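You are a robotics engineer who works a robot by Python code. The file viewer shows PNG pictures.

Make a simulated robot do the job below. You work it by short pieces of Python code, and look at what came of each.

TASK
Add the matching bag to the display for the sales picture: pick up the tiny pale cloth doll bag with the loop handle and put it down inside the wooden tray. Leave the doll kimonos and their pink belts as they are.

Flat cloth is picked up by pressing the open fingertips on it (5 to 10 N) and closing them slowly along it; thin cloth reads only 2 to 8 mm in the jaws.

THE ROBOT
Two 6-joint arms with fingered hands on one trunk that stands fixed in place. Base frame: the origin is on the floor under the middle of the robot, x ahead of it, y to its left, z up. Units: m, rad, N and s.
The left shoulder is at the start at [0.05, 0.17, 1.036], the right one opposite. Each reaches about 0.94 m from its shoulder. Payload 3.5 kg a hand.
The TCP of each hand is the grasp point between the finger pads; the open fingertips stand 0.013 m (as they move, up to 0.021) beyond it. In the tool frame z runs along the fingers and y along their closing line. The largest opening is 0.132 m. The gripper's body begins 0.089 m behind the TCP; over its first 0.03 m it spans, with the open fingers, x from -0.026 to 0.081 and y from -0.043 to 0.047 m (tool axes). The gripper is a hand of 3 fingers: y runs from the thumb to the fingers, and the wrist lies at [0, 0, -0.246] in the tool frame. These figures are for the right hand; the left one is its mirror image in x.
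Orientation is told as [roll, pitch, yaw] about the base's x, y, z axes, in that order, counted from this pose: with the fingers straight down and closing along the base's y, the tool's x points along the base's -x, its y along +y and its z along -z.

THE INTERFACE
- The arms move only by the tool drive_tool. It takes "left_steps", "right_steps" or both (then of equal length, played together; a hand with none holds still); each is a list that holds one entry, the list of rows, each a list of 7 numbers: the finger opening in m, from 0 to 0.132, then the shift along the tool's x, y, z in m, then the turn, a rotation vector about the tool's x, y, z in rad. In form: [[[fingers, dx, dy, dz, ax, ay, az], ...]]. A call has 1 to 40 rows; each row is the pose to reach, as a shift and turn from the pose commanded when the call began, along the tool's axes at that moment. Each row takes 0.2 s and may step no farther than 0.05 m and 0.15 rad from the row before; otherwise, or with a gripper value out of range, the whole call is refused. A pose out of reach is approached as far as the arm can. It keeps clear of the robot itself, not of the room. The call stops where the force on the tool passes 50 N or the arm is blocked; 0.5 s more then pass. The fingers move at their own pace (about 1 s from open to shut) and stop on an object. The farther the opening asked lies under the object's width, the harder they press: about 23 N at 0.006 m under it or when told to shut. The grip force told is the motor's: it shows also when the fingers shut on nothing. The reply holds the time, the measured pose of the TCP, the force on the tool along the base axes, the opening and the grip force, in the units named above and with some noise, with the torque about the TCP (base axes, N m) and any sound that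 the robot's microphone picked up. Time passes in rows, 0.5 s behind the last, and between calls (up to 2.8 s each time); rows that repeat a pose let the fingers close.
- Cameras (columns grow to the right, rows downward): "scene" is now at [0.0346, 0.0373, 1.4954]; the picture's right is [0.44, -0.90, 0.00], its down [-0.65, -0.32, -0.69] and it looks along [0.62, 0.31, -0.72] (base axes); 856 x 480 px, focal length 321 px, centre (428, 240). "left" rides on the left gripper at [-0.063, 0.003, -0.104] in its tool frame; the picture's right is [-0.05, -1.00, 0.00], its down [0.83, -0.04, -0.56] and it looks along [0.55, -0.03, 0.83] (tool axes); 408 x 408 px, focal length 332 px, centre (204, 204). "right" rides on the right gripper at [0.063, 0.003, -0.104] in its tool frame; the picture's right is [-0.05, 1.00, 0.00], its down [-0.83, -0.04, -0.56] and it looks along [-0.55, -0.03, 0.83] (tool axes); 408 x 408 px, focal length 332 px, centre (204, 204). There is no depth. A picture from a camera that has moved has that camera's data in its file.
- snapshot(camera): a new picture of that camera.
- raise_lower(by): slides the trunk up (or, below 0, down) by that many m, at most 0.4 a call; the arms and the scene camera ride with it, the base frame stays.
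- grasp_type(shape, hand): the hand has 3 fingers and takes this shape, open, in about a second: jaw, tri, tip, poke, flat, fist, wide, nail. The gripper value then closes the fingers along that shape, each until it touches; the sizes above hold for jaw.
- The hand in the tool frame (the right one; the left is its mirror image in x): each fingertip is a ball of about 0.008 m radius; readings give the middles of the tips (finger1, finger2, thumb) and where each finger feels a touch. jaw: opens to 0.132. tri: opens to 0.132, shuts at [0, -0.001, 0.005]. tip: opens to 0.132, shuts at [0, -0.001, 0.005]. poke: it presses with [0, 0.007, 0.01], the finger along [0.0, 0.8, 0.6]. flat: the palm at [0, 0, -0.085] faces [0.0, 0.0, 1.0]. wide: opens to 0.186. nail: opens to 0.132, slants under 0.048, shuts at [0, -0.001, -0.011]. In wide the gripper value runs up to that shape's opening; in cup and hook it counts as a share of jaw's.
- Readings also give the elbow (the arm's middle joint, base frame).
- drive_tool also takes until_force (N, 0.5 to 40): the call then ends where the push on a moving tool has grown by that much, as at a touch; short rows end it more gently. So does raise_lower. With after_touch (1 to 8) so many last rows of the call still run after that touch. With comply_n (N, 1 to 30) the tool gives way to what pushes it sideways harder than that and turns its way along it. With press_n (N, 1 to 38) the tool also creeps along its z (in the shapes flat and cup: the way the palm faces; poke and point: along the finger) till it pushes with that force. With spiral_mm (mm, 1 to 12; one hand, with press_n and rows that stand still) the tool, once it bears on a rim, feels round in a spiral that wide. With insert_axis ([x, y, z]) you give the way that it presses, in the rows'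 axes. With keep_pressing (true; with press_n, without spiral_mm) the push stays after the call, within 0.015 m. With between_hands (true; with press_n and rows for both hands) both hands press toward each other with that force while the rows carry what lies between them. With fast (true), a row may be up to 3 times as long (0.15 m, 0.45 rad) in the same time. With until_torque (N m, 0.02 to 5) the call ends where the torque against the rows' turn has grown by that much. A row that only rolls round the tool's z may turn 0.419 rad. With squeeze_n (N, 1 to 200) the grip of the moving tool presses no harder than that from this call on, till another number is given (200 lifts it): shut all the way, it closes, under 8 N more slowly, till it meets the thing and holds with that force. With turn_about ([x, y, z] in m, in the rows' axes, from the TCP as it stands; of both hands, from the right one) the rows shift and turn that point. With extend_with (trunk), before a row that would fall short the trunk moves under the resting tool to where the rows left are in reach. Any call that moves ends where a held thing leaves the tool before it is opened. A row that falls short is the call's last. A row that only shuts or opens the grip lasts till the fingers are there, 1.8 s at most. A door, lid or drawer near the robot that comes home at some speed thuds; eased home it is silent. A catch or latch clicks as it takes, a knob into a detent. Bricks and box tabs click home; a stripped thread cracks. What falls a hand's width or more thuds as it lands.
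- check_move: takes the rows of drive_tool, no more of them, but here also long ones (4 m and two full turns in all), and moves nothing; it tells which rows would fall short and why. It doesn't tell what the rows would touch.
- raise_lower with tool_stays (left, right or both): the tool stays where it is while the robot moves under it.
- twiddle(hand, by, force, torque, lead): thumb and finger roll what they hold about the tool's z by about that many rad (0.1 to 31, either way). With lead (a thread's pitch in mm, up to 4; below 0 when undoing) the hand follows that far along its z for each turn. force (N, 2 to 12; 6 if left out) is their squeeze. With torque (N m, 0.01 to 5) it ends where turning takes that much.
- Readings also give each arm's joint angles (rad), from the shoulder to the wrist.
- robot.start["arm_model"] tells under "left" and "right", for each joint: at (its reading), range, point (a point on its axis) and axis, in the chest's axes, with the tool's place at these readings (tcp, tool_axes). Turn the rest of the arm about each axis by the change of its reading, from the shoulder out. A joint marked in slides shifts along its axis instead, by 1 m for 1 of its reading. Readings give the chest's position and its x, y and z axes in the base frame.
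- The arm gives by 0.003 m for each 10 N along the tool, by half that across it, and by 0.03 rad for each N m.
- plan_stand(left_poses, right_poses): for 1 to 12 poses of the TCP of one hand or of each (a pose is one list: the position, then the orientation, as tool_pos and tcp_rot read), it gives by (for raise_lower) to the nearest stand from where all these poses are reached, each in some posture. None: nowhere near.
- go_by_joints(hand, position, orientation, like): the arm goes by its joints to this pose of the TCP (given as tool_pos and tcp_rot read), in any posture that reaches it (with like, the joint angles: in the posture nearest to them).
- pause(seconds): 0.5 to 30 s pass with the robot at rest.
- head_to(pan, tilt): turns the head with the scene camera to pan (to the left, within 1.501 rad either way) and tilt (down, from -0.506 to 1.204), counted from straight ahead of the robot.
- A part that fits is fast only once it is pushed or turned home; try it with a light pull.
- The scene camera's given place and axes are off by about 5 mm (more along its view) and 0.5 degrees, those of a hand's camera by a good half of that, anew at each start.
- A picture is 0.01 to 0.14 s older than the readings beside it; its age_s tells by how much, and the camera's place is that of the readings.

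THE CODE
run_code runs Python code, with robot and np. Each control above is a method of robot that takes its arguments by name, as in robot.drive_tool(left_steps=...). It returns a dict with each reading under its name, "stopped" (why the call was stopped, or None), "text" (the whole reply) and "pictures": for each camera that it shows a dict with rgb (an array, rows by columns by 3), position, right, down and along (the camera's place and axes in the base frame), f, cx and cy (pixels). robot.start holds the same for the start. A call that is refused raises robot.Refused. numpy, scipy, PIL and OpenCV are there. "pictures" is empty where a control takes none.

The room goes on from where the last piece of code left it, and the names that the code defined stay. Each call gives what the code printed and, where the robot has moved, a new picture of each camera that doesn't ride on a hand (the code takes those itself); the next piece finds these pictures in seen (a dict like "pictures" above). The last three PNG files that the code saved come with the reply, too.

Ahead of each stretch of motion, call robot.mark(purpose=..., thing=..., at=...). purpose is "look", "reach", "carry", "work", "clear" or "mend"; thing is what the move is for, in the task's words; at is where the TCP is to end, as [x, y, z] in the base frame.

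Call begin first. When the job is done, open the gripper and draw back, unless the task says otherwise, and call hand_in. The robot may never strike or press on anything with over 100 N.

Request:
begin()

```text
The code runs in /workdir/runs/start0.
time_s: 0.0
left_tool_pos: [0.5316, 0.4093, 1.04]
left_tcp_rot: [-0.001, 0.001, 0.002]
left_contact_force: [-0.4, -0.6, 0.2]
left_ft_torque: [0.0, 0.0, 0.01]
left_gripper_width: 0.1318
left_grip_force: 0.1
left_shape: jaw
left_fingertips: [[-0.0118, 0.0739, 0.0054], [0.0119, 0.0741, 0.0056], [-0.0001, -0.0754, 0.0042]]
left_joint angles: [0.461, 2.011, 0.0, 0.173, 0.0, -2.011, 1.112]
left_elbow: [0.4478, 0.3666, 1.2471]
right_tool_pos: [0.659, -0.0894, 0.9385]
right_tcp_rot: [0.0, -0.001, 0.0]
right_contact_force: [-0.6, 1.1, 1.0]
right_ft_torque: [-0.01, 0.0, -0.05]
right_gripper_width: 0.1317
right_grip_force: 0.0
right_shape: jaw
right_fingertips: [[0.0123, 0.0747, 0.0052], [-0.0126, 0.0737, 0.0045], [-0.0006, -0.0755, 0.0042]]
right_joint angles: [-0.131, 1.808, 0.0, 0.213, 0.0, -1.808, -1.44]
right_elbow: [0.5644, -0.1017, 1.1612]
trunk travel left (down, up): [-0.521, 0.189]
chest position: [-0.0003, -0.0004, 1.0347]
chest axes: [[1.0, 0.0004, -0.0002], [-0.0004, 1.0, -0.0004], [0.0002, 0.0004, 1.0]]
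head pan, tilt: [0.459, 0.805]
at 0 s; pictures: scene
```

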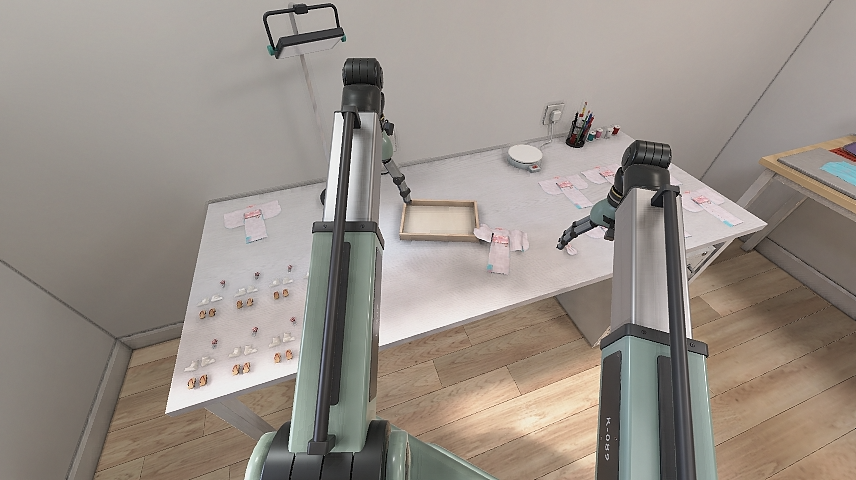

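```python
from PIL import Image
print(robot.start.keys())
pics={}
for c in ['scene','left','right']:
    r=robot.snapshot(camera=c)
    p=r['pictures'][c]; pics[c]=p
    print(c,{k:v for k,v in p.items() if k!='rgb'})
im=Image.fromarray(pics['scene']['rgb'])
im.crop((380,120,780,320)).resize((1600,800),Image.LANCZOS).save('a.png')
Image.fromarray(pics['left']['rgb']).resize((816,816),Image.LANCZOS).save('b.png')
Image.fromarray(pics['right']['rgb']).resize((816,816),Image.LANCZOS).save('c.png')
print(robot.start['arm_model'])
```

```text
dict_keys(['stopped', 'text', 'time_s', 'left_tool_pos', 'left_tcp_rot', 'left_contact_force', 'left_ft_torque', 'left_gripper_width', 'left_grip_force', 'left_shape', 'left_fingertips', 'left_joint angles', 'left_elbow', 'right_tool_pos', 'right_tcp_rot', 'right_contact_force', 'right_ft_torque', 'right_gripper_width', 'right_grip_force', 'right_shape', 'right_fingertips', 'right_joint angles', 'right_elbow', 'trunk travel left (down, up)', 'chest position', 'chest axes', 'head pan, tilt', 'pictures', 'arm_model'])
scene {'position': array([0.0346, 0.0373, 1.4954]), 'right': array([ 4.437e-01, -8.962e-01,  2.000e-04]), 'down': array([-0.6456, -0.3198, -0.6934]), 'along': array([ 0.6215,  0.3075, -0.7205]), 'f': 320.7, 'cx': 428.0, 'cy': 240.0, 'age_s': 0.048}
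left {'position': array([0.5952, 0.4126, 1.1448]), 'right': array([ 5.160e-02, -9.987e-01, -5.000e-04]), 'down': array([-0.8303, -0.0432,  0.5556]), 'along': array([-0.555 , -0.0282, -0.8314]), 'f': 332.4, 'cx': 204.0, 'cy': 204.0, 'age_s': 0.024}
right {'position': array([ 0.5959, -0.086 ,  1.0429]), 'right': array([5.060e-02, 9.987e-01, 7.000e-04]), 'down': array([ 0.8305, -0.0425,  0.5553]), 'along': array([ 0.5547, -0.0275, -0.8316]), 'f': 332.4, 'cx': 204.0, 'cy': 204.0, 'age_s': 0.039}
{'left': {'at': [0.45989, 2.01062, 0.0, 0.17296, -0.00017, -2.0101, 1.11125], 'range': [[-1.8675, 1.8675], [0.66323, 2.40855], [0.0, 0.0], [0.0, 0.27925], [-2.86234, 2.86234], [-2.00713, 2.00713], [-3.00197, 3.00197]], 'point': [[0.0498, 0.1697, -0.1292], [0.0498, 0.1696, 0.0008], [0.293, 0.2901, 0.1286], [0.4494, 0.3675, 0.2108], [0.4494, 0.3675, 0.2108], [0.5304, 0.4076, 0.2534], [0.5305, 0.4077, 0.1884]], 'axis': [[-0.0002, -0.0004, 1.0], [0.4439, -0.8961, -0.0002], [0.0, 0.0, 0.0], [0.8107, 0.4015, 0.4261], [-0.8107, -0.4015, -0.4261], [0.4439, -0.8961, -0.0004], [-0.0006, -0.0007, 1.0]], 'slides': [False, False, False, True, False, False, False], 'tcp': [0.5306, 0.4078, 0.007], 'tool_axes': [[-1.0, -0.0005, -0.0006], [-0.0005, 1.0, 0.0007], [0.0006, 0.0007, -1.0]]}, 'right': {'at': [-0.13073, 1.80886, 0.0, 0.21276, 0.0, -1.80886, -1.44025], 'range': [[-1.8675, 1.8675], [0.66323, 2.40855], [0.0, 0.0], [0.0, 0.27925], [-2.86234, 2.86234], [-2.00713, 2.00713], [-3.00197, 3.00197]], 'point': [[0.0498, -0.1703, -0.1293], [0.0498, -0.1704, 0.0007], [0.3388, -0.1324, 0.0715], [0.563, -0.1029, 0.1264], [0.563, -0.1029, 0.1264], [0.6593, -0.0902, 0.15], [0.6593, -0.0902, 0.085]], 'axis': [[0.0002, 0.0004, -1.0], [0.1304, -0.9915, -0.0003], [0.0, 0.0, 0.0], [0.9634, 0.1267, 0.2361], [0.9634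, 0.1267, 0.2361], [0.1304, -0.9915, -0.0003], [0.0003, 0.0003, -1.0]], 'slides': [False, False, False, True, False, False, False], 'tcp': [0.6594, -0.0902, -0.0963], 'tool_axes': [[-1.0, -0.0003, -0.0003], [-0.0003, 1.0, 0.0003], [0.0003, 0.0003, -1.0]]}}
at 0 s; pictures: a.png, b.png, c.png
```

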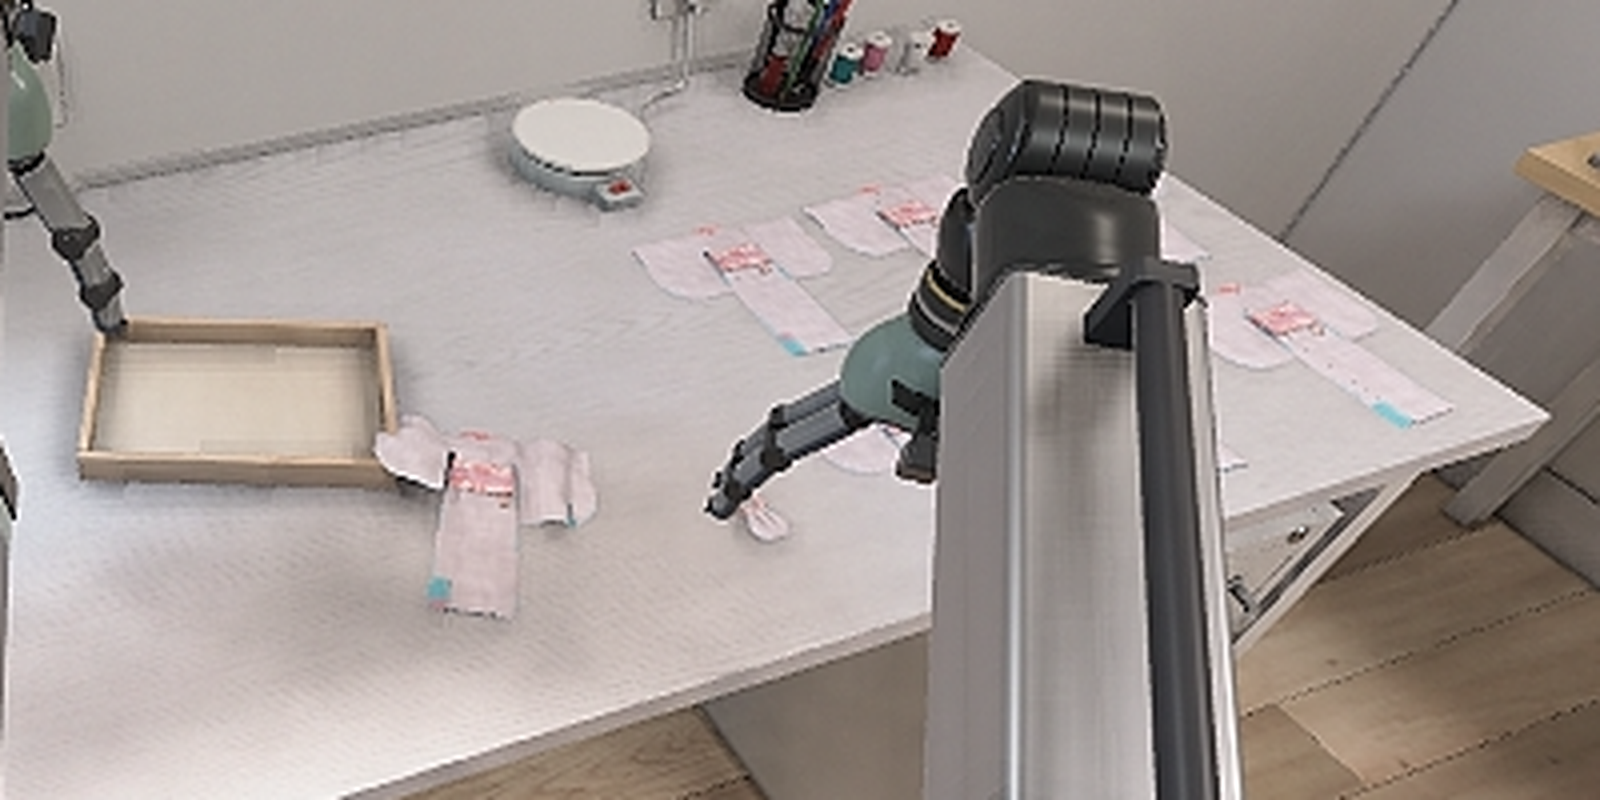

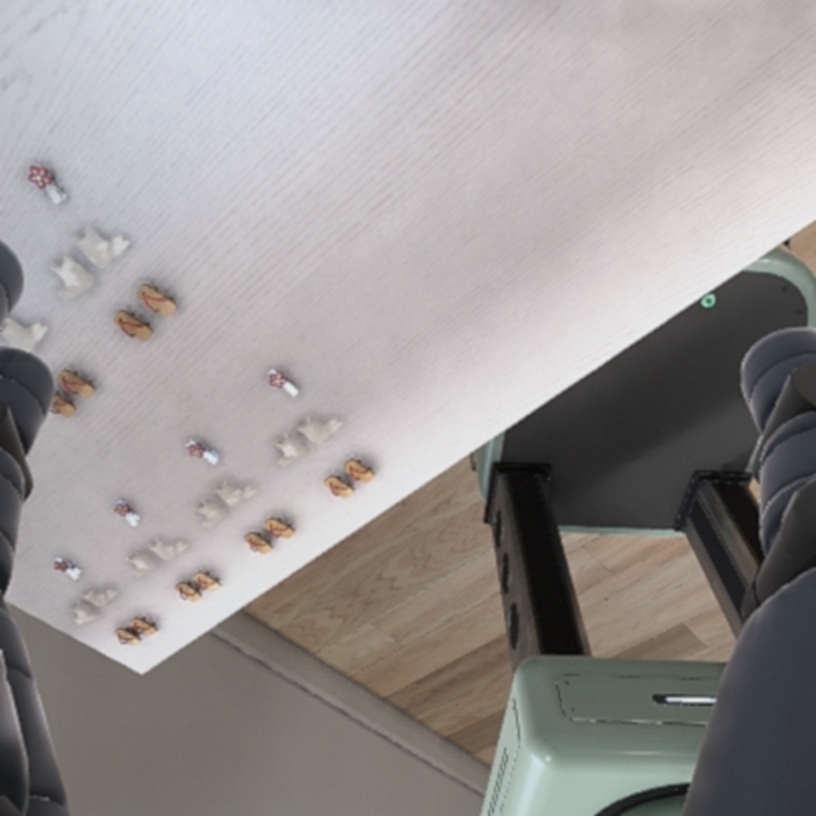

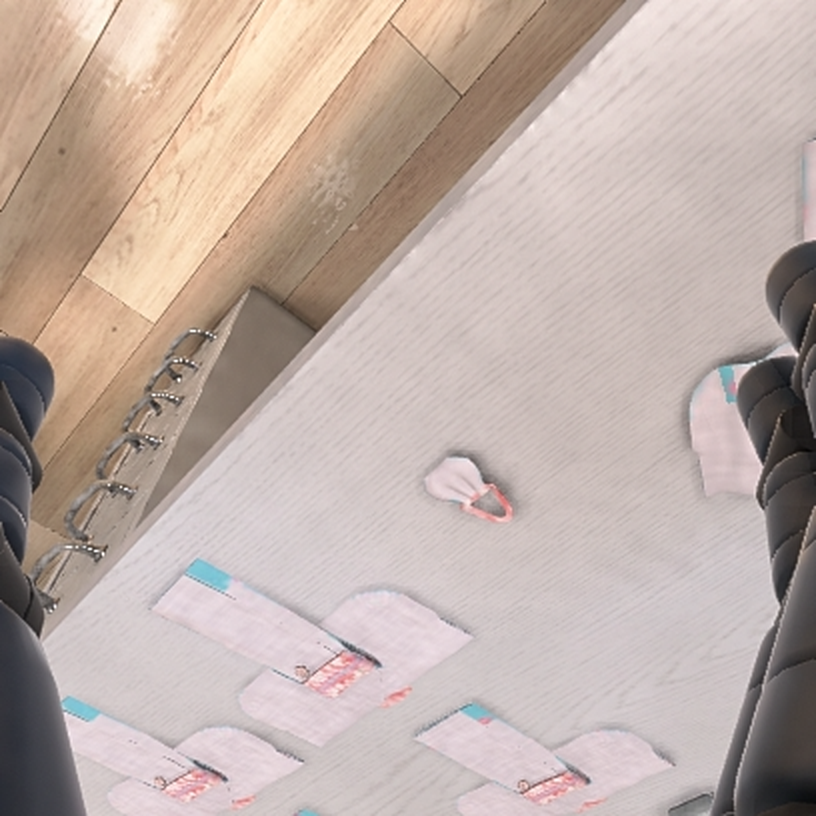

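```python
def ray(p,u,v):
    d=p['along']+p['right']*(u-p['cx'])/p['f']+p['down']*(v-p['cy'])/p['f']
    return np.array(p['position']),d/np.linalg.norm(d)
def tri(*rs):
    A=np.zeros((3,3));b=np.zeros(3)
    for o,d in rs:
        M=np.eye(3)-np.outer(d,d);A+=M;b+=M@o
    x=np.linalg.solve(A,b)
    return x,[np.linalg.norm((np.eye(3)-np.outer(d,d))@(x-o)) for o,d in rs]
def onz(p,u,v,z):
    o,d=ray(p,u,v);return o+d*(z-o[2])/d[2]
def proj(p,x):
    d=np.array(x)-p['position'];z=d@p['along']
    return np.array([p['cx']+p['f']*(d@p['right'])/z,p['cy']+p['f']*(d@p['down'])/z])
def crop(p,box,s,name):
    Image.fromarray(p['rgb']).crop(box).resize(((box[2]-box[0])*s,(box[3]-box[1])*s),Image.BICUBIC).save(name)
print(tri(ray(pics['scene'],572,250.5),ray(pics['right'],228,240)))
crop(pics['scene'],(540,220,620,280),12,'a.png')
crop(pics['right'],(194,210,274,280),12,'b.png')
crop(pics['scene'],(385,185,545,285),8,'c.png')
```

```text
(array([ 0.85566783, -0.07040407,  0.73301676]), [np.float64(0.0006821561545115672), np.float64(0.0006821561545116127)])
at 0 s; pictures: a.png, b.png, c.png
```

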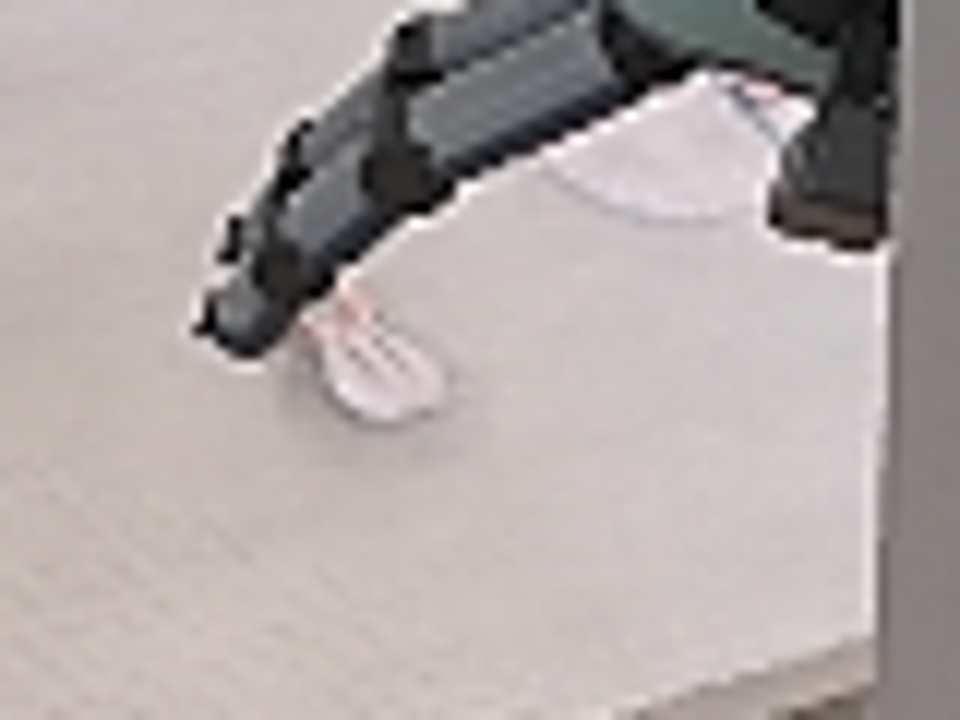

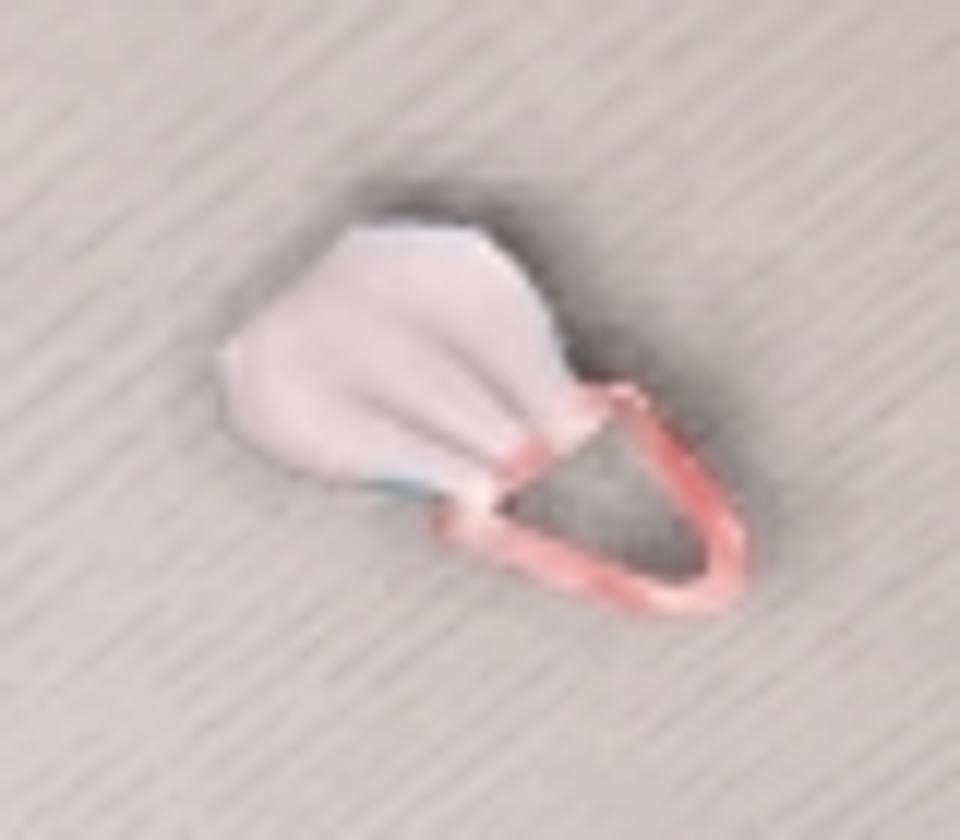

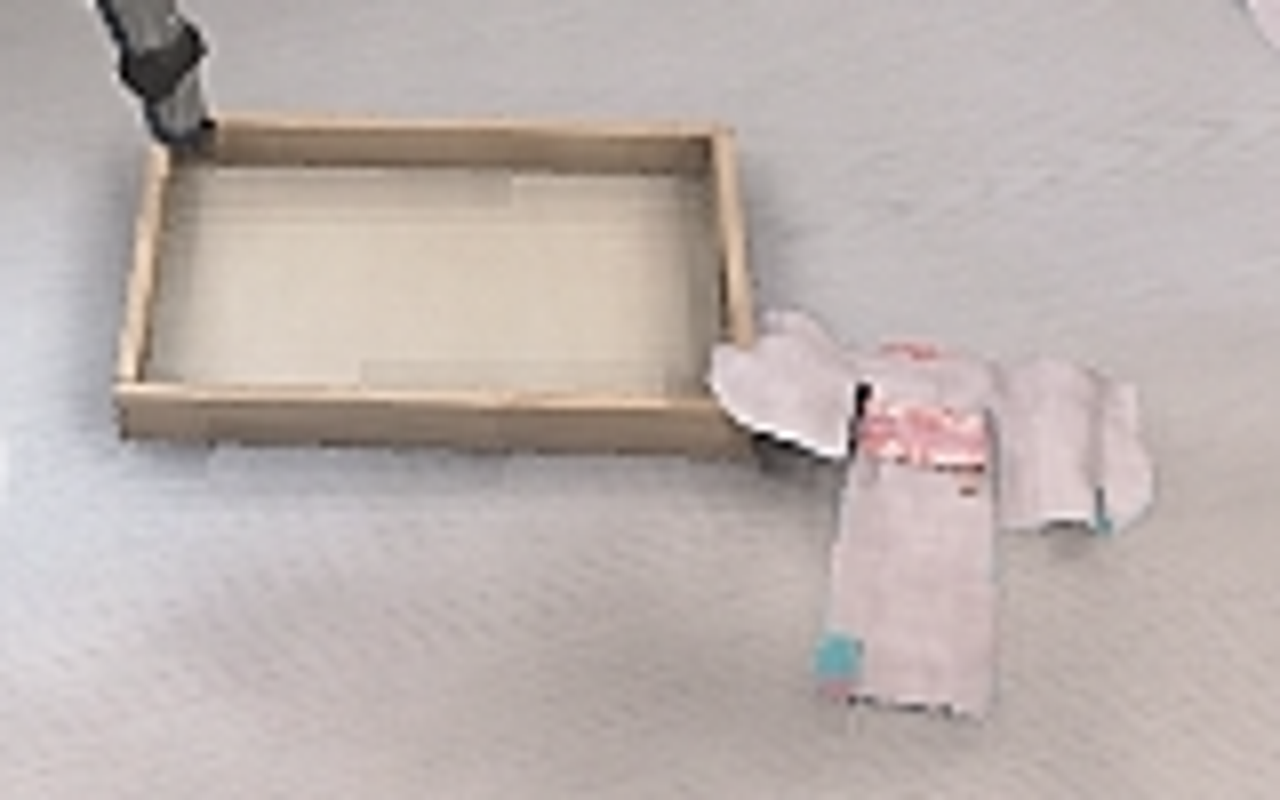

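```python
crop(pics['scene'],(155,255,325,425),6,'a.png')
crop(pics['left'],(0,140,210,350),5,'b.png')
print(tri(ray(pics['scene'],166,413),ray(pics['left'],71,337)))
crop(pics['scene'],(530,150,780,300),6,'c.png')
```

```text
(array([-0.02894056,  0.65334805,  0.72360522]), [np.float64(0.0037030965872960077), np.float64(0.003703096587296142)])
at 0 s; pictures: a.png, b.png, c.png
```

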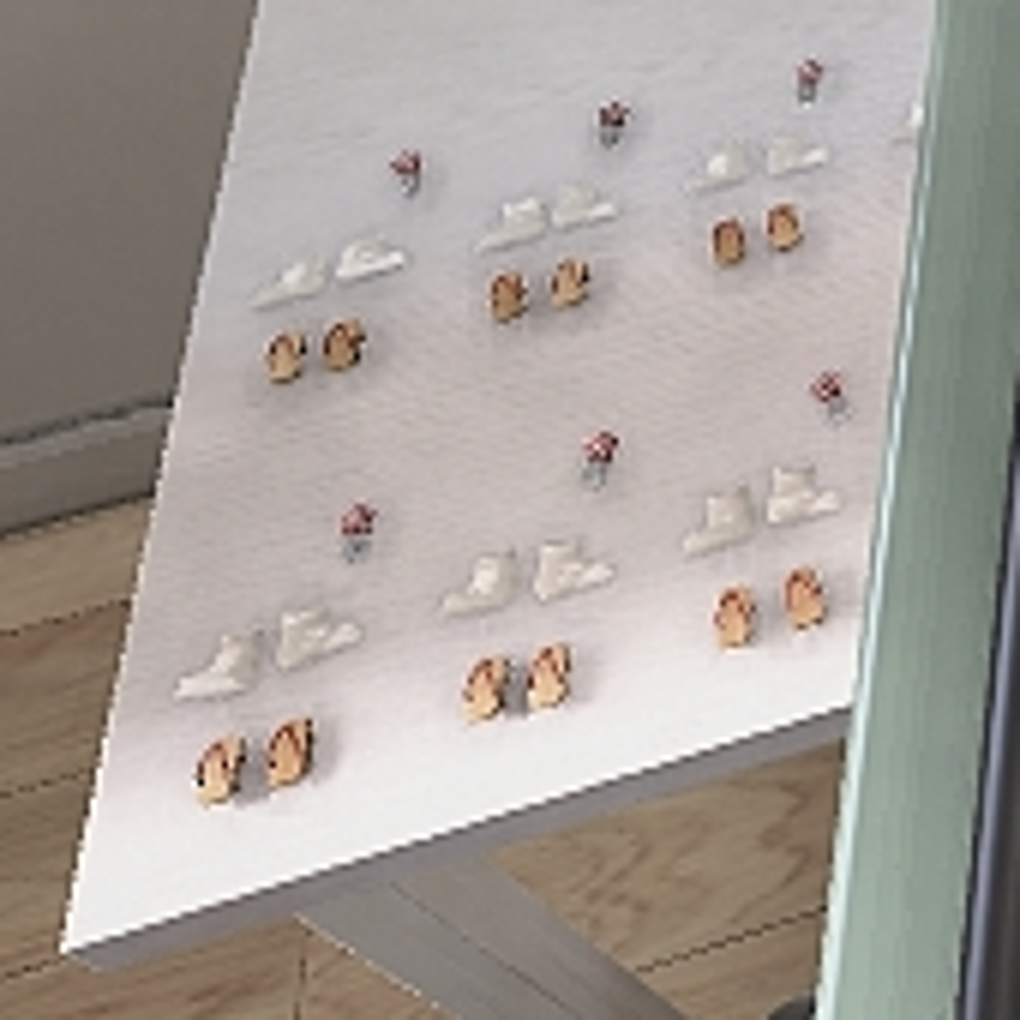

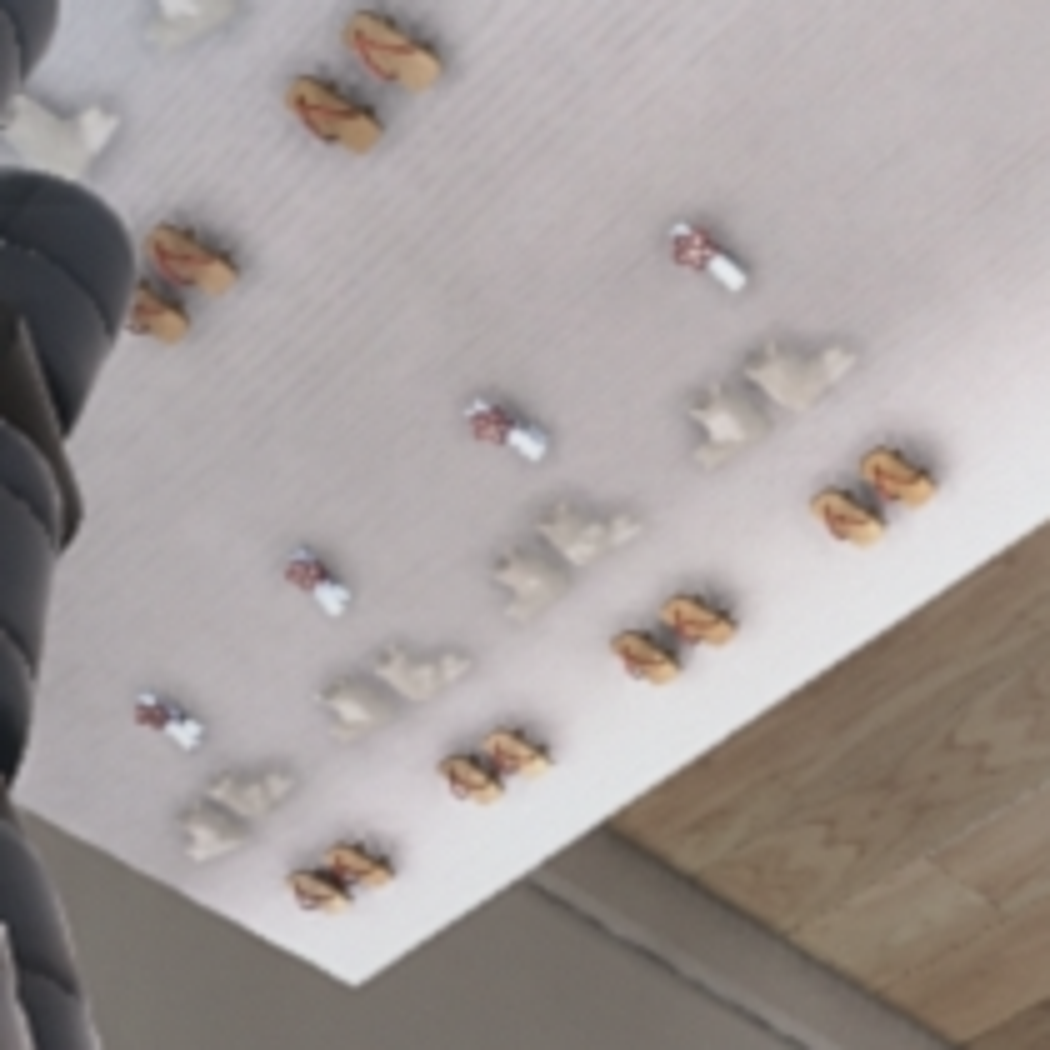

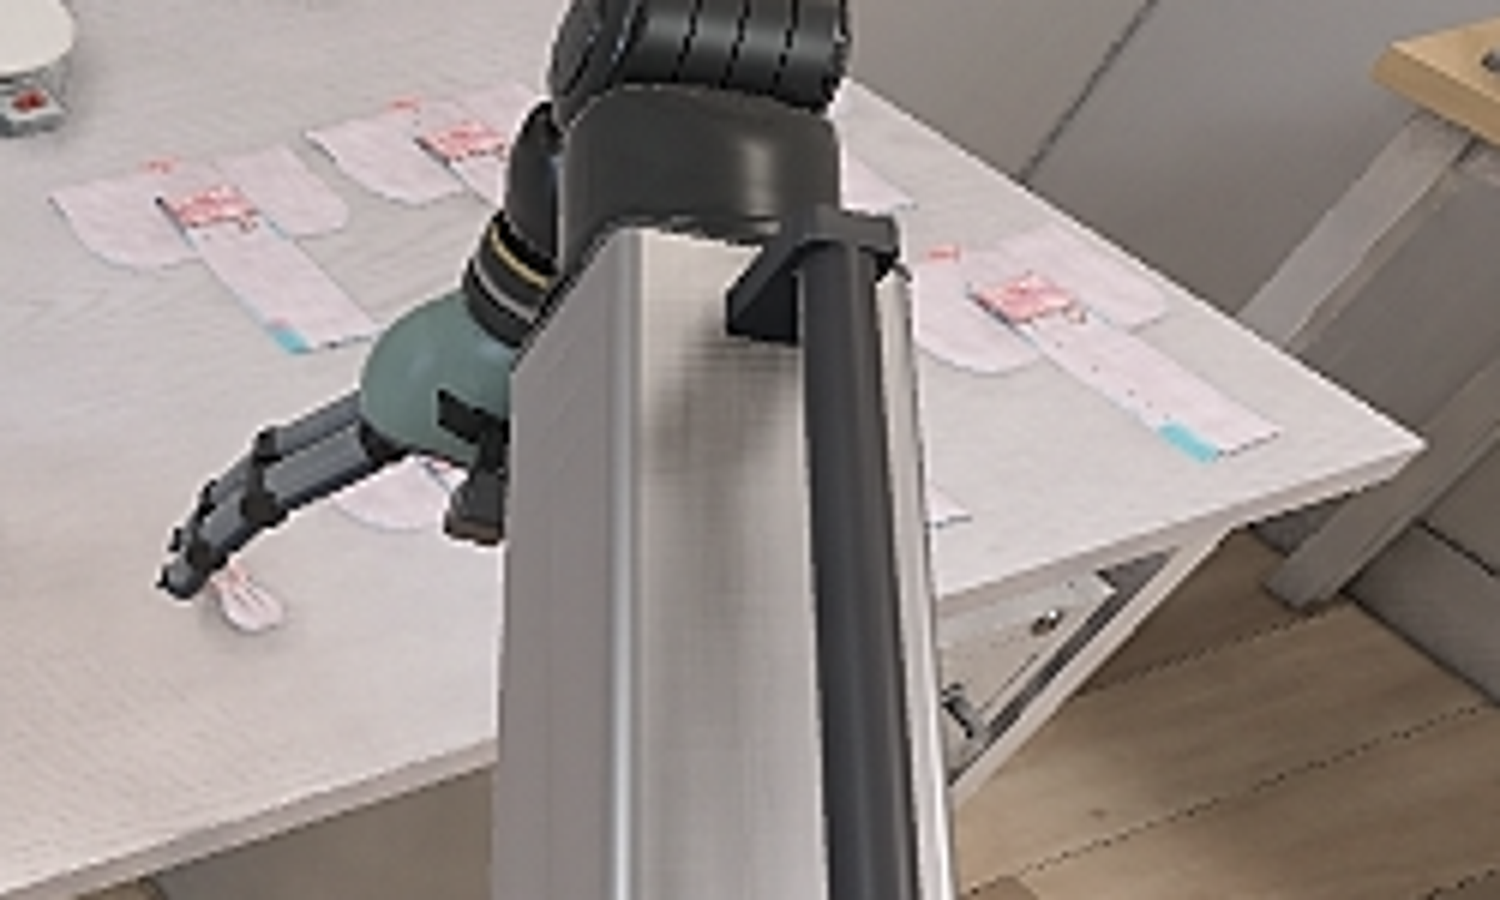

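```python
S=lambda x,y:(155+x/6,255+y/6)
L=lambda x,y:(x/5,140+y/5)
pairs=[((62,948),(355,988)),((218,770),(320,890)),((290,752),(360,865)),((486,688),(470,778)),((549,675),(517,752)),((734,615),(645,657)),((804,596),(699,620)),((358,520),(153,714)),((600,447),(307,573)),((828,386),(490,424))]
for a,b in pairs:
    print(tri(ray(pics['scene'],*S(*a)),ray(pics['left'],*L(*b))))
for z in (0.72,0.73,0.74):
    print('z',z)
    R=lambda x,y:(194+x/12,210+y/12)
    for n,q in dict(body=(400,350),bot=(290,290),neck=(530,460),tip=(730,595),w1=(490,235),w2=(290,470),bl=(222,360),br=(350,228)).items():
        print(n,onz(pics['right'],*R(*q),z).round(4))
    T=lambda x,y:(385+x/8,185+y/8)
    for n,q in dict(fl=(158,122),fr=(733,124),nr=(760,398),nl=(114,384)).items():
        print('tray',n,onz(pics['scene'],*T(*q),z+0.03).round(4))
    for n,q in dict(nl=(122,440),nr=(755,460)).items():
        print('tray bottom',n,onz(pics['scene'],*T(*q),z).round(4))
```

```text
(array([-0.02944155,  0.65330411,  0.72485156]), [np.float64(0.003410036102595331), np.float64(0.0034100361025951134)])
(array([0.03840359, 0.65482198, 0.72893384]), [np.float64(0.002546274821002478), np.float64(0.0025462748210024464)])
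(array([0.05531031, 0.63601967, 0.72936913]), [np.float64(0.002980607343049604), np.float64(0.002980607343049437)])
(array([0.10682414, 0.58763814, 0.7293191 ]), [np.float64(0.0027490294893383377), np.float64(0.0027490294893384427)])
(array([0.1216791 , 0.56894145, 0.72943118]), [np.float64(0.0025434752697285523), np.float64(0.00254347526972866)])
(array([0.17281516, 0.51936012, 0.73041376]), [np.float64(0.0019327676893592745), np.float64(0.0019327676893595087)])
(array([0.19152602, 0.49956746, 0.73046723]), [np.float64(0.002072008944674825), np.float64(0.0020720089446749313)])
(array([0.1338272 , 0.69619088, 0.72804378]), [np.float64(0.003267966631303269), np.float64(0.003267966631303197)])
(array([0.20409788, 0.62965113, 0.72784043]), [np.float64(0.0025368937092491326), np.float64(0.0025368937092490277)])
(array([0.27080221, 0.56059458, 0.72851748]), [np.float64(0.002277918874133383), np.float64(0.0022779188741332253)])
z 0.72
body [ 0.8659 -0.0701  0.72  ]
bot [ 0.8572 -0.0814  0.72  ]
neck [ 0.8818 -0.0564  0.72  ]
tip [ 0.9025 -0.0344  0.72  ]
w1 [ 0.8511 -0.0607  0.72  ]
w2 [ 0.8819 -0.082   0.72  ]
bl [ 0.8663 -0.0887  0.72  ]
br [ 0.8494 -0.075   0.72  ]
tray fl [0.8209 0.5214 0.75  ]
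tray fr [0.9364 0.285  0.75  ]
tray nr [0.7746 0.2133 0.75  ]
tray nl [0.6642 0.4545 0.75  ]
tray bottom nl [0.6621 0.4517 0.72  ]
tray bottom nr [0.7691 0.2098 0.72  ]
z 0.73
body [ 0.8575 -0.0706  0.73  ]
bot [ 0.8491 -0.0815  0.73  ]
neck [ 0.8729 -0.0573  0.73  ]
tip [ 0.893 -0.036  0.73 ]
w1 [ 0.8432 -0.0615  0.73  ]
w2 [ 0.873  -0.0822  0.73  ]
bl [ 0.8579 -0.0887  0.73  ]
br [ 0.8416 -0.0753  0.73  ]
tray fl [0.8103 0.5149 0.76  ]
tray fr [0.9243 0.2816 0.76  ]
tray nr [0.7647 0.2109 0.76  ]
tray nl [0.6558 0.4489 0.76  ]
tray bottom nl [0.654  0.4463 0.73  ]
tray bottom nr [0.7596 0.2075 0.73  ]
z 0.74
body [ 0.8491 -0.0711  0.74  ]
bot [ 0.841  -0.0817  0.74  ]
neck [ 0.8641 -0.0582  0.74  ]
tip [ 0.8835 -0.0376  0.74  ]
w1 [ 0.8353 -0.0622  0.74  ]
w2 [ 0.8642 -0.0823  0.74  ]
bl [ 0.8495 -0.0886  0.74  ]
br [ 0.8337 -0.0757  0.74  ]
tray fl [0.7998 0.5084 0.77  ]
tray fr [0.9122 0.2783 0.77  ]
tray nr [0.7548 0.2086 0.77  ]
tray nl [0.6473 0.4433 0.77  ]
tray bottom nl [0.6459 0.441  0.74  ]
tray bottom nr [0.7501 0.2053 0.74  ]
at 0 s; pictures: none, as the robot has not moved
```

```python
import cv2
from scipy.spatial.transform import Rotation as Ro, Slerp
R0=np.diag([-1.,1,-1])
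def rpy2R(r): return Ro.from_euler('xyz',r).as_matrix()@R0
def R2rpy(R): return Ro.from_matrix(R@R0.T).as_euler('xyz')
def ortho(p,c,half,z,n=800,name=None,grid=0.01):
    # top view: up=+x, left=+y
    s=np.linspace(half,-half,n)
    X,Y=np.meshgrid(c[0]+s,c[1]+s,indexing='ij')
    P=np.stack([X,Y,np.full_like(X,z)],-1)-p['position']
    d=P@p['along']
    u=p['cx']+p['f']*(P@p['right'])/d-0.5; v=p['cy']+p['f']*(P@p['down'])/d-0.5
    im=cv2.remap(p['rgb'],u.astype('f4'),v.astype('f4'),cv2.INTER_CUBIC).copy()
    if grid:
        for k in range(int(np.ceil((c[0]-half)/grid)),int((c[0]+half)/grid)+1):
            r=int((c[0]+half-k*grid)/(2*half)*(n-1)); cv2.line(im,(0,r),(14,r),(0,0,255),1); cv2.putText(im,'%.2f'%(k*grid),(16,r+4),0,0.4,(0,0,255),1)
            for j in range(int(np.ceil((c[1]-half)/grid)),int(np.floor((c[1]+half)/grid))+1):
                q=int((c[1]+half-j*grid)/(2*half)*(n-1)); cv2.circle(im,(q,r),1,(0,0,255),-1)
        for j in range(int(np.ceil((c[1]-half)/grid)),int(np.floor((c[1]+half)/grid))+1):
            q=int((c[1]+half-j*grid)/(2*half)*(n-1)); cv2.putText(im,'%.2f'%(j*grid),(q-18,12),0,0.4,(0,0,255),1)
    if name: Image.fromarray(im).save(name)
    return im
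ortho(pics['right'],(0.865,-0.06),0.06,0.730,name='a.png')
ortho(pics['scene'],(0.8,0.15),0.4,0.724,n=1000,name='b.png',grid=0.05)
def Rgr(a,t,roll=13):
    a,t=np.radians([a,t])
    z=np.array([np.sin(t)*np.cos(a),np.sin(t)*np.sin(a),-np.cos(t)])
    x=np.array([np.cos(t)*np.cos(a),np.cos(t)*np.sin(a),np.sin(t)])
    Re=np.stack([x,np.cross(z,x),z],1)
    return Re@Ro.from_euler('z',-np.radians(roll)).as_matrix()
Rg=Rgr(42,46)
print(Rg@np.array([-0.012,0.052,0]))
pin=np.array([-0.006,0,0.011])
pg=np.array([0.858,-0.071,0.731])-Rg@pin
Rp=Rgr(36,53); pp=np.array([0.785,0.345,0.738])-Rp@pin
print(pg,R2rpy(Rg),pp,R2rpy(Rp))
for poses in ([list(pg)+list(R2rpy(Rg))],[list(pg)+list(R2rpy(Rg)),list(pp)+list(R2rpy(Rp))]):
    print(robot.plan_stand(right_poses=[[float(v) for v in q] for q in poses]))
```

```text
[ 3.57118513e-02 -3.96568237e-02  3.60680462e-06]
[ 0.85423456 -0.0725742   0.74284666] [ 0.22886233  0.77666297 -2.08769104] [0.77994586 0.34299628 0.74928896] [ 0.29009856  0.89174125 -2.14696782]
{'stopped': None, 'text': 'by: None', 'by': None, 'pictures': {}}
{'stopped': None, 'text': 'by: None', 'by': None, 'pictures': {}}
at 0 s; pictures: scene, a.png, b.png
```

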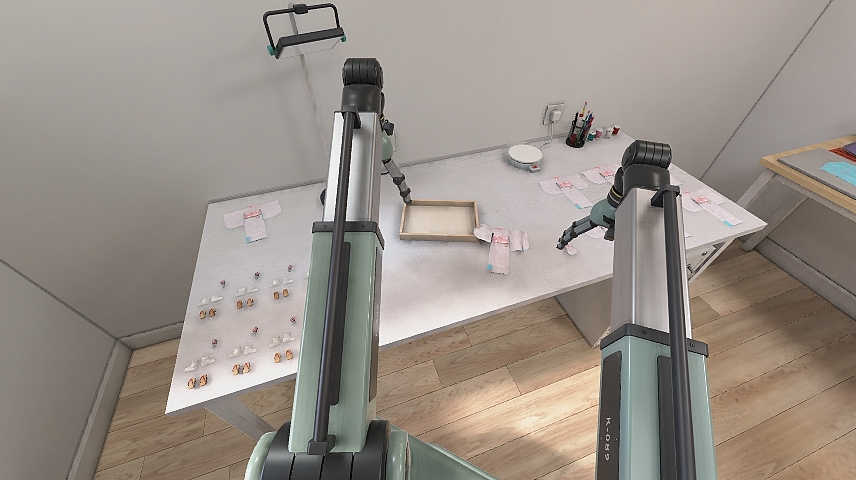

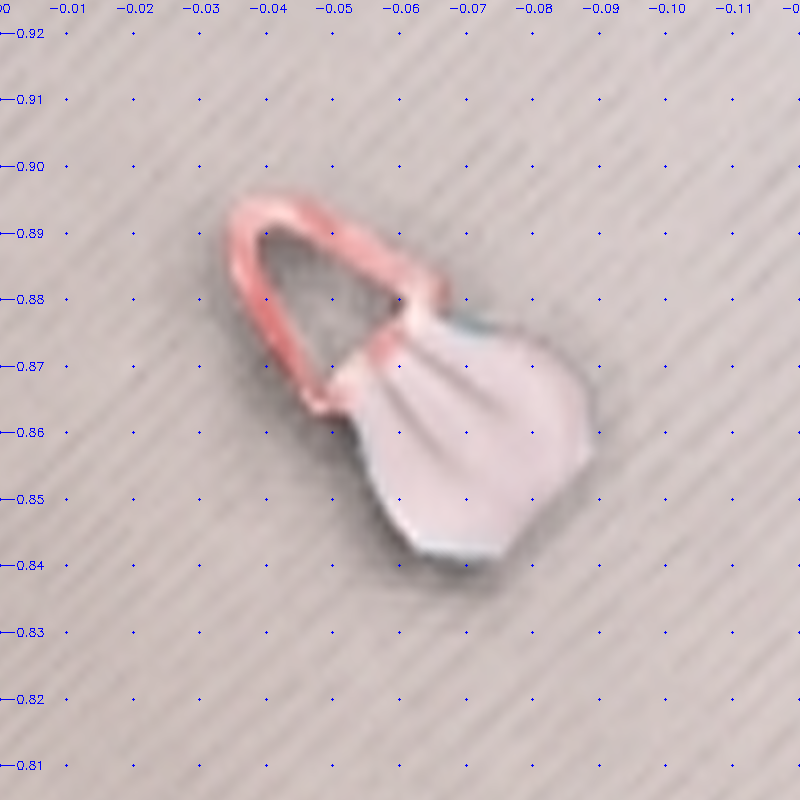

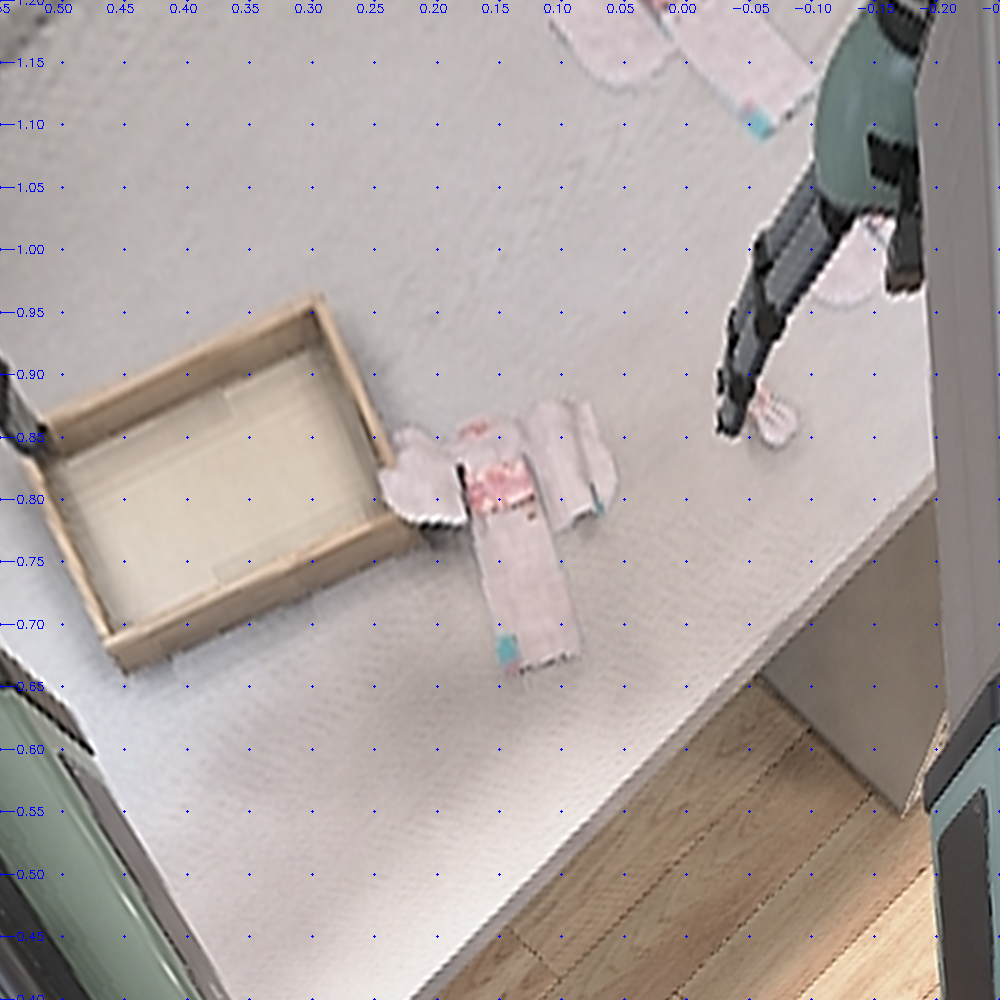

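```python
def pose(p,R): return [float(v) for v in list(p)+list(R2rpy(R))]
sh={'right':np.array([0.05,-0.17,1.036]),'left':np.array([0.05,0.17,1.036])}
def wd(p,R,h='right'):
    w=p-0.246*R[:,2]-sh[h]; return np.hypot(w[0],w[1]).round(3),np.linalg.norm(w).round(3)
B=np.array([0.858,-0.071,0.731])
for a in (7,25,42):
    for t in (30,38,46,54,62):
        R=Rgr(a,t); p=B-R@pin
        print('R bag',a,t,wd(p,R),robot.plan_stand(right_poses=[pose(p,R)])['by'])
for t in (50,55,60,65,70):
    R=Rgr(36,t); p=np.array([0.785,0.345,0.738])-R@pin
    print('R tray',t,wd(p,R),robot.plan_stand(right_poses=[pose(p,R)])['by'])
for a in (-16,0,15):
    for t in (38,46,54,62):
        R=Rgr(a,t,0); p=B-R@pin
        print('L bag',a,t,wd(p,R,'left'),robot.plan_stand(left_poses=[pose(p,R)])['by'])
```

```text
R bag 7 30 (np.float64(0.691), np.float64(0.695)) None
R bag 7 38 (np.float64(0.66), np.float64(0.668)) -0.1
R bag 7 46 (np.float64(0.633), np.float64(0.645)) -0.1
R bag 7 54 (np.float64(0.61), np.float64(0.628)) -0.1
R bag 7 62 (np.float64(0.59), np.float64(0.616)) -0.1
R bag 25 30 (np.float64(0.697), np.float64(0.702)) None
R bag 25 38 (np.float64(0.669), np.float64(0.676)) None
R bag 25 46 (np.float64(0.644), np.float64(0.656)) -0.1
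R bag 25 54 (np.float64(0.622), np.float64(0.64)) -0.1
R bag 25 62 (np.float64(0.604), np.float64(0.63)) -0.1
R bag 42 30 (np.float64(0.716), np.float64(0.72)) None
R bag 42 38 (np.float64(0.693), np.float64(0.7)) None
R bag 42 46 (np.float64(0.673), np.float64(0.684)) None
R bag 42 54 (np.float64(0.656), np.float64(0.673)) -0.1
R bag 42 62 (np.float64(0.642), np.float64(0.667)) -0.1
R tray 50 (np.float64(0.704), np.float64(0.716)) None
R tray 55 (np.float64(0.69), np.float64(0.706)) None
R tray 60 (np.float64(0.678), np.float64(0.697)) None
R tray 65 (np.float64(0.667), np.float64(0.692)) None
R tray 70 (np.float64(0.658), np.float64(0.689)) -0.2
L bag -16 38 (np.float64(0.69), np.float64(0.697)) None
L bag -16 46 (np.float64(0.662), np.float64(0.674)) None
L bag -16 54 (np.float64(0.639), np.float64(0.656)) 0.0
L bag -16 62 (np.float64(0.619), np.float64(0.644)) 0.0
L bag 0 38 (np.float64(0.697), np.float64(0.704)) None
L bag 0 46 (np.float64(0.672), np.float64(0.683)) None
L bag 0 54 (np.float64(0.65), np.float64(0.667)) None
L bag 0 62 (np.float64(0.632), np.float64(0.657)) -0.1
L bag 15 38 (np.float64(0.717), np.float64(0.724)) None
L bag 15 46 (np.float64(0.696), np.float64(0.706)) None
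L bag 15 54 (np.float64(0.678), np.float64(0.694)) None
L bag 15 62 (np.float64(0.663), np.float64(0.687)) None
at 0 s; pictures: scene
```

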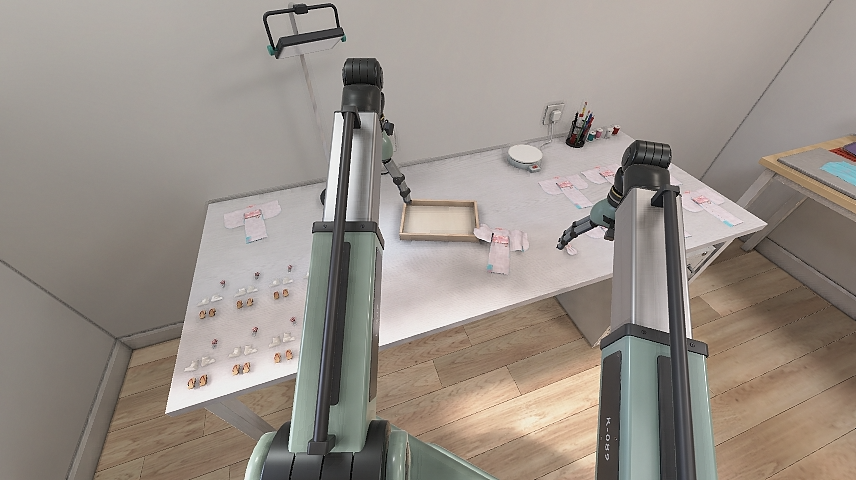

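```python
st=robot.start
def cur(r,h='right'): return np.array(r[h+'_tool_pos']),rpy2R(r[h+'_tcp_rot'])
def row(p0,Ra,p,R,w): return [float(w)]+[float(v) for v in Ra.T@(p-p0)]+[float(v) for v in Ro.from_matrix(Ra.T@R).as_rotvec()]
p0,Ra=cur(st)
def chk(ps,h='right'):
    p0,Ra=cur(st,h)
    return robot.check_move(**{h+'_steps':[[row(p0,Ra,p,R,0.06) for p,R in ps]]})['text']
for a,t in ((42,54),(42,46),(42,42),(42,38)):
    R=Rgr(a,t); p=B-R@pin
    print(a,t,wd(p,R),chk([(p+[0,0,0.06],R),(p,R)]))
R1=Rgr(42,48); p1=B-R1@pin+[0,0,0.08]
for t in (55,58,60,63,66):
    R=Rgr(36,t); p=np.array([0.785,0.345,0.738])-R@pin
    print(t,wd(p,R),chk([(p1,R1),(p+[0,0,0.08],R),(p,R)]))
```

```text
42 54 (np.float64(0.656), np.float64(0.673)) every row is in reach
right fingertips at the last pose, as now bent (base frame): [[0.915, -0.112, 0.762], [0.909, -0.125, 0.744], [0.799, -0.024, 0.727]]
42 46 (np.float64(0.673), np.float64(0.684)) every row is in reach
right fingertips at the last pose, as now bent (base frame): [[0.918, -0.109, 0.76], [0.91, -0.124, 0.743], [0.799, -0.025, 0.728]]
42 42 (np.float64(0.683), np.float64(0.691)) every row is in reach
right fingertips at the last pose, as now bent (base frame): [[0.92, -0.108, 0.759], [0.911, -0.123, 0.743], [0.799, -0.025, 0.729]]
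42 38 (np.float64(0.693), np.float64(0.7)) right hand would fall short: row 2 (row 2: joint 3 at its end (1 is at the shoulder); short by 0.021 m and 0.0 rad; the last pose is in reach with the trunk moved by -0.05 m; with extend_with the robot looks for a place from which the rows are in reach)
right fingertips at the last pose, as now bent (base frame): [[0.921, -0.106, 0.757], [0.911, -0.123, 0.743], [0.799, -0.025, 0.73]]
55 (np.float64(0.69), np.float64(0.706)) right hand would fall short: row 3 (row 3: joint 3 at its end (1 is at the shoulder); short by 0.031 m and 0.0 rad; the last pose is in reach with the trunk moved by -0.05 m; with extend_with the robot looks for a place from which the rows are in reach)
right fingertips at the last pose, as now bent (base frame): [[0.837, 0.298, 0.77], [0.829, 0.286, 0.751], [0.732, 0.398, 0.733]]
58 (np.float64(0.683), np.float64(0.7)) right hand would fall short: row 3 (row 3: joint 3 at its end (1 is at the shoulder); short by 0.011 m and 0.0 rad; the last pose is in reach with the trunk moved by -0.05 m; with extend_with the robot looks for a place from which the rows are in reach)
right fingertips at the last pose, as now bent (base frame): [[0.836, 0.297, 0.771], [0.829, 0.286, 0.751], [0.732, 0.398, 0.733]]
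60 (np.float64(0.678), np.float64(0.697)) every row is in reach
right fingertips at the last pose, as now bent (base frame): [[0.835, 0.297, 0.771], [0.829, 0.285, 0.751], [0.732, 0.398, 0.732]]
63 (np.float64(0.671), np.float64(0.694)) every row is in reach
right fingertips at the last pose, as now bent (base frame): [[0.834, 0.296, 0.772], [0.828, 0.285, 0.751], [0.732, 0.398, 0.732]]
66 (np.float64(0.665), np.float64(0.691)) every row is in reach
right fingertips at the last pose, as now bent (base frame): [[0.832, 0.295, 0.772], [0.828, 0.285, 0.751], [0.733, 0.398, 0.731]]
at 0 s; pictures: scene
```

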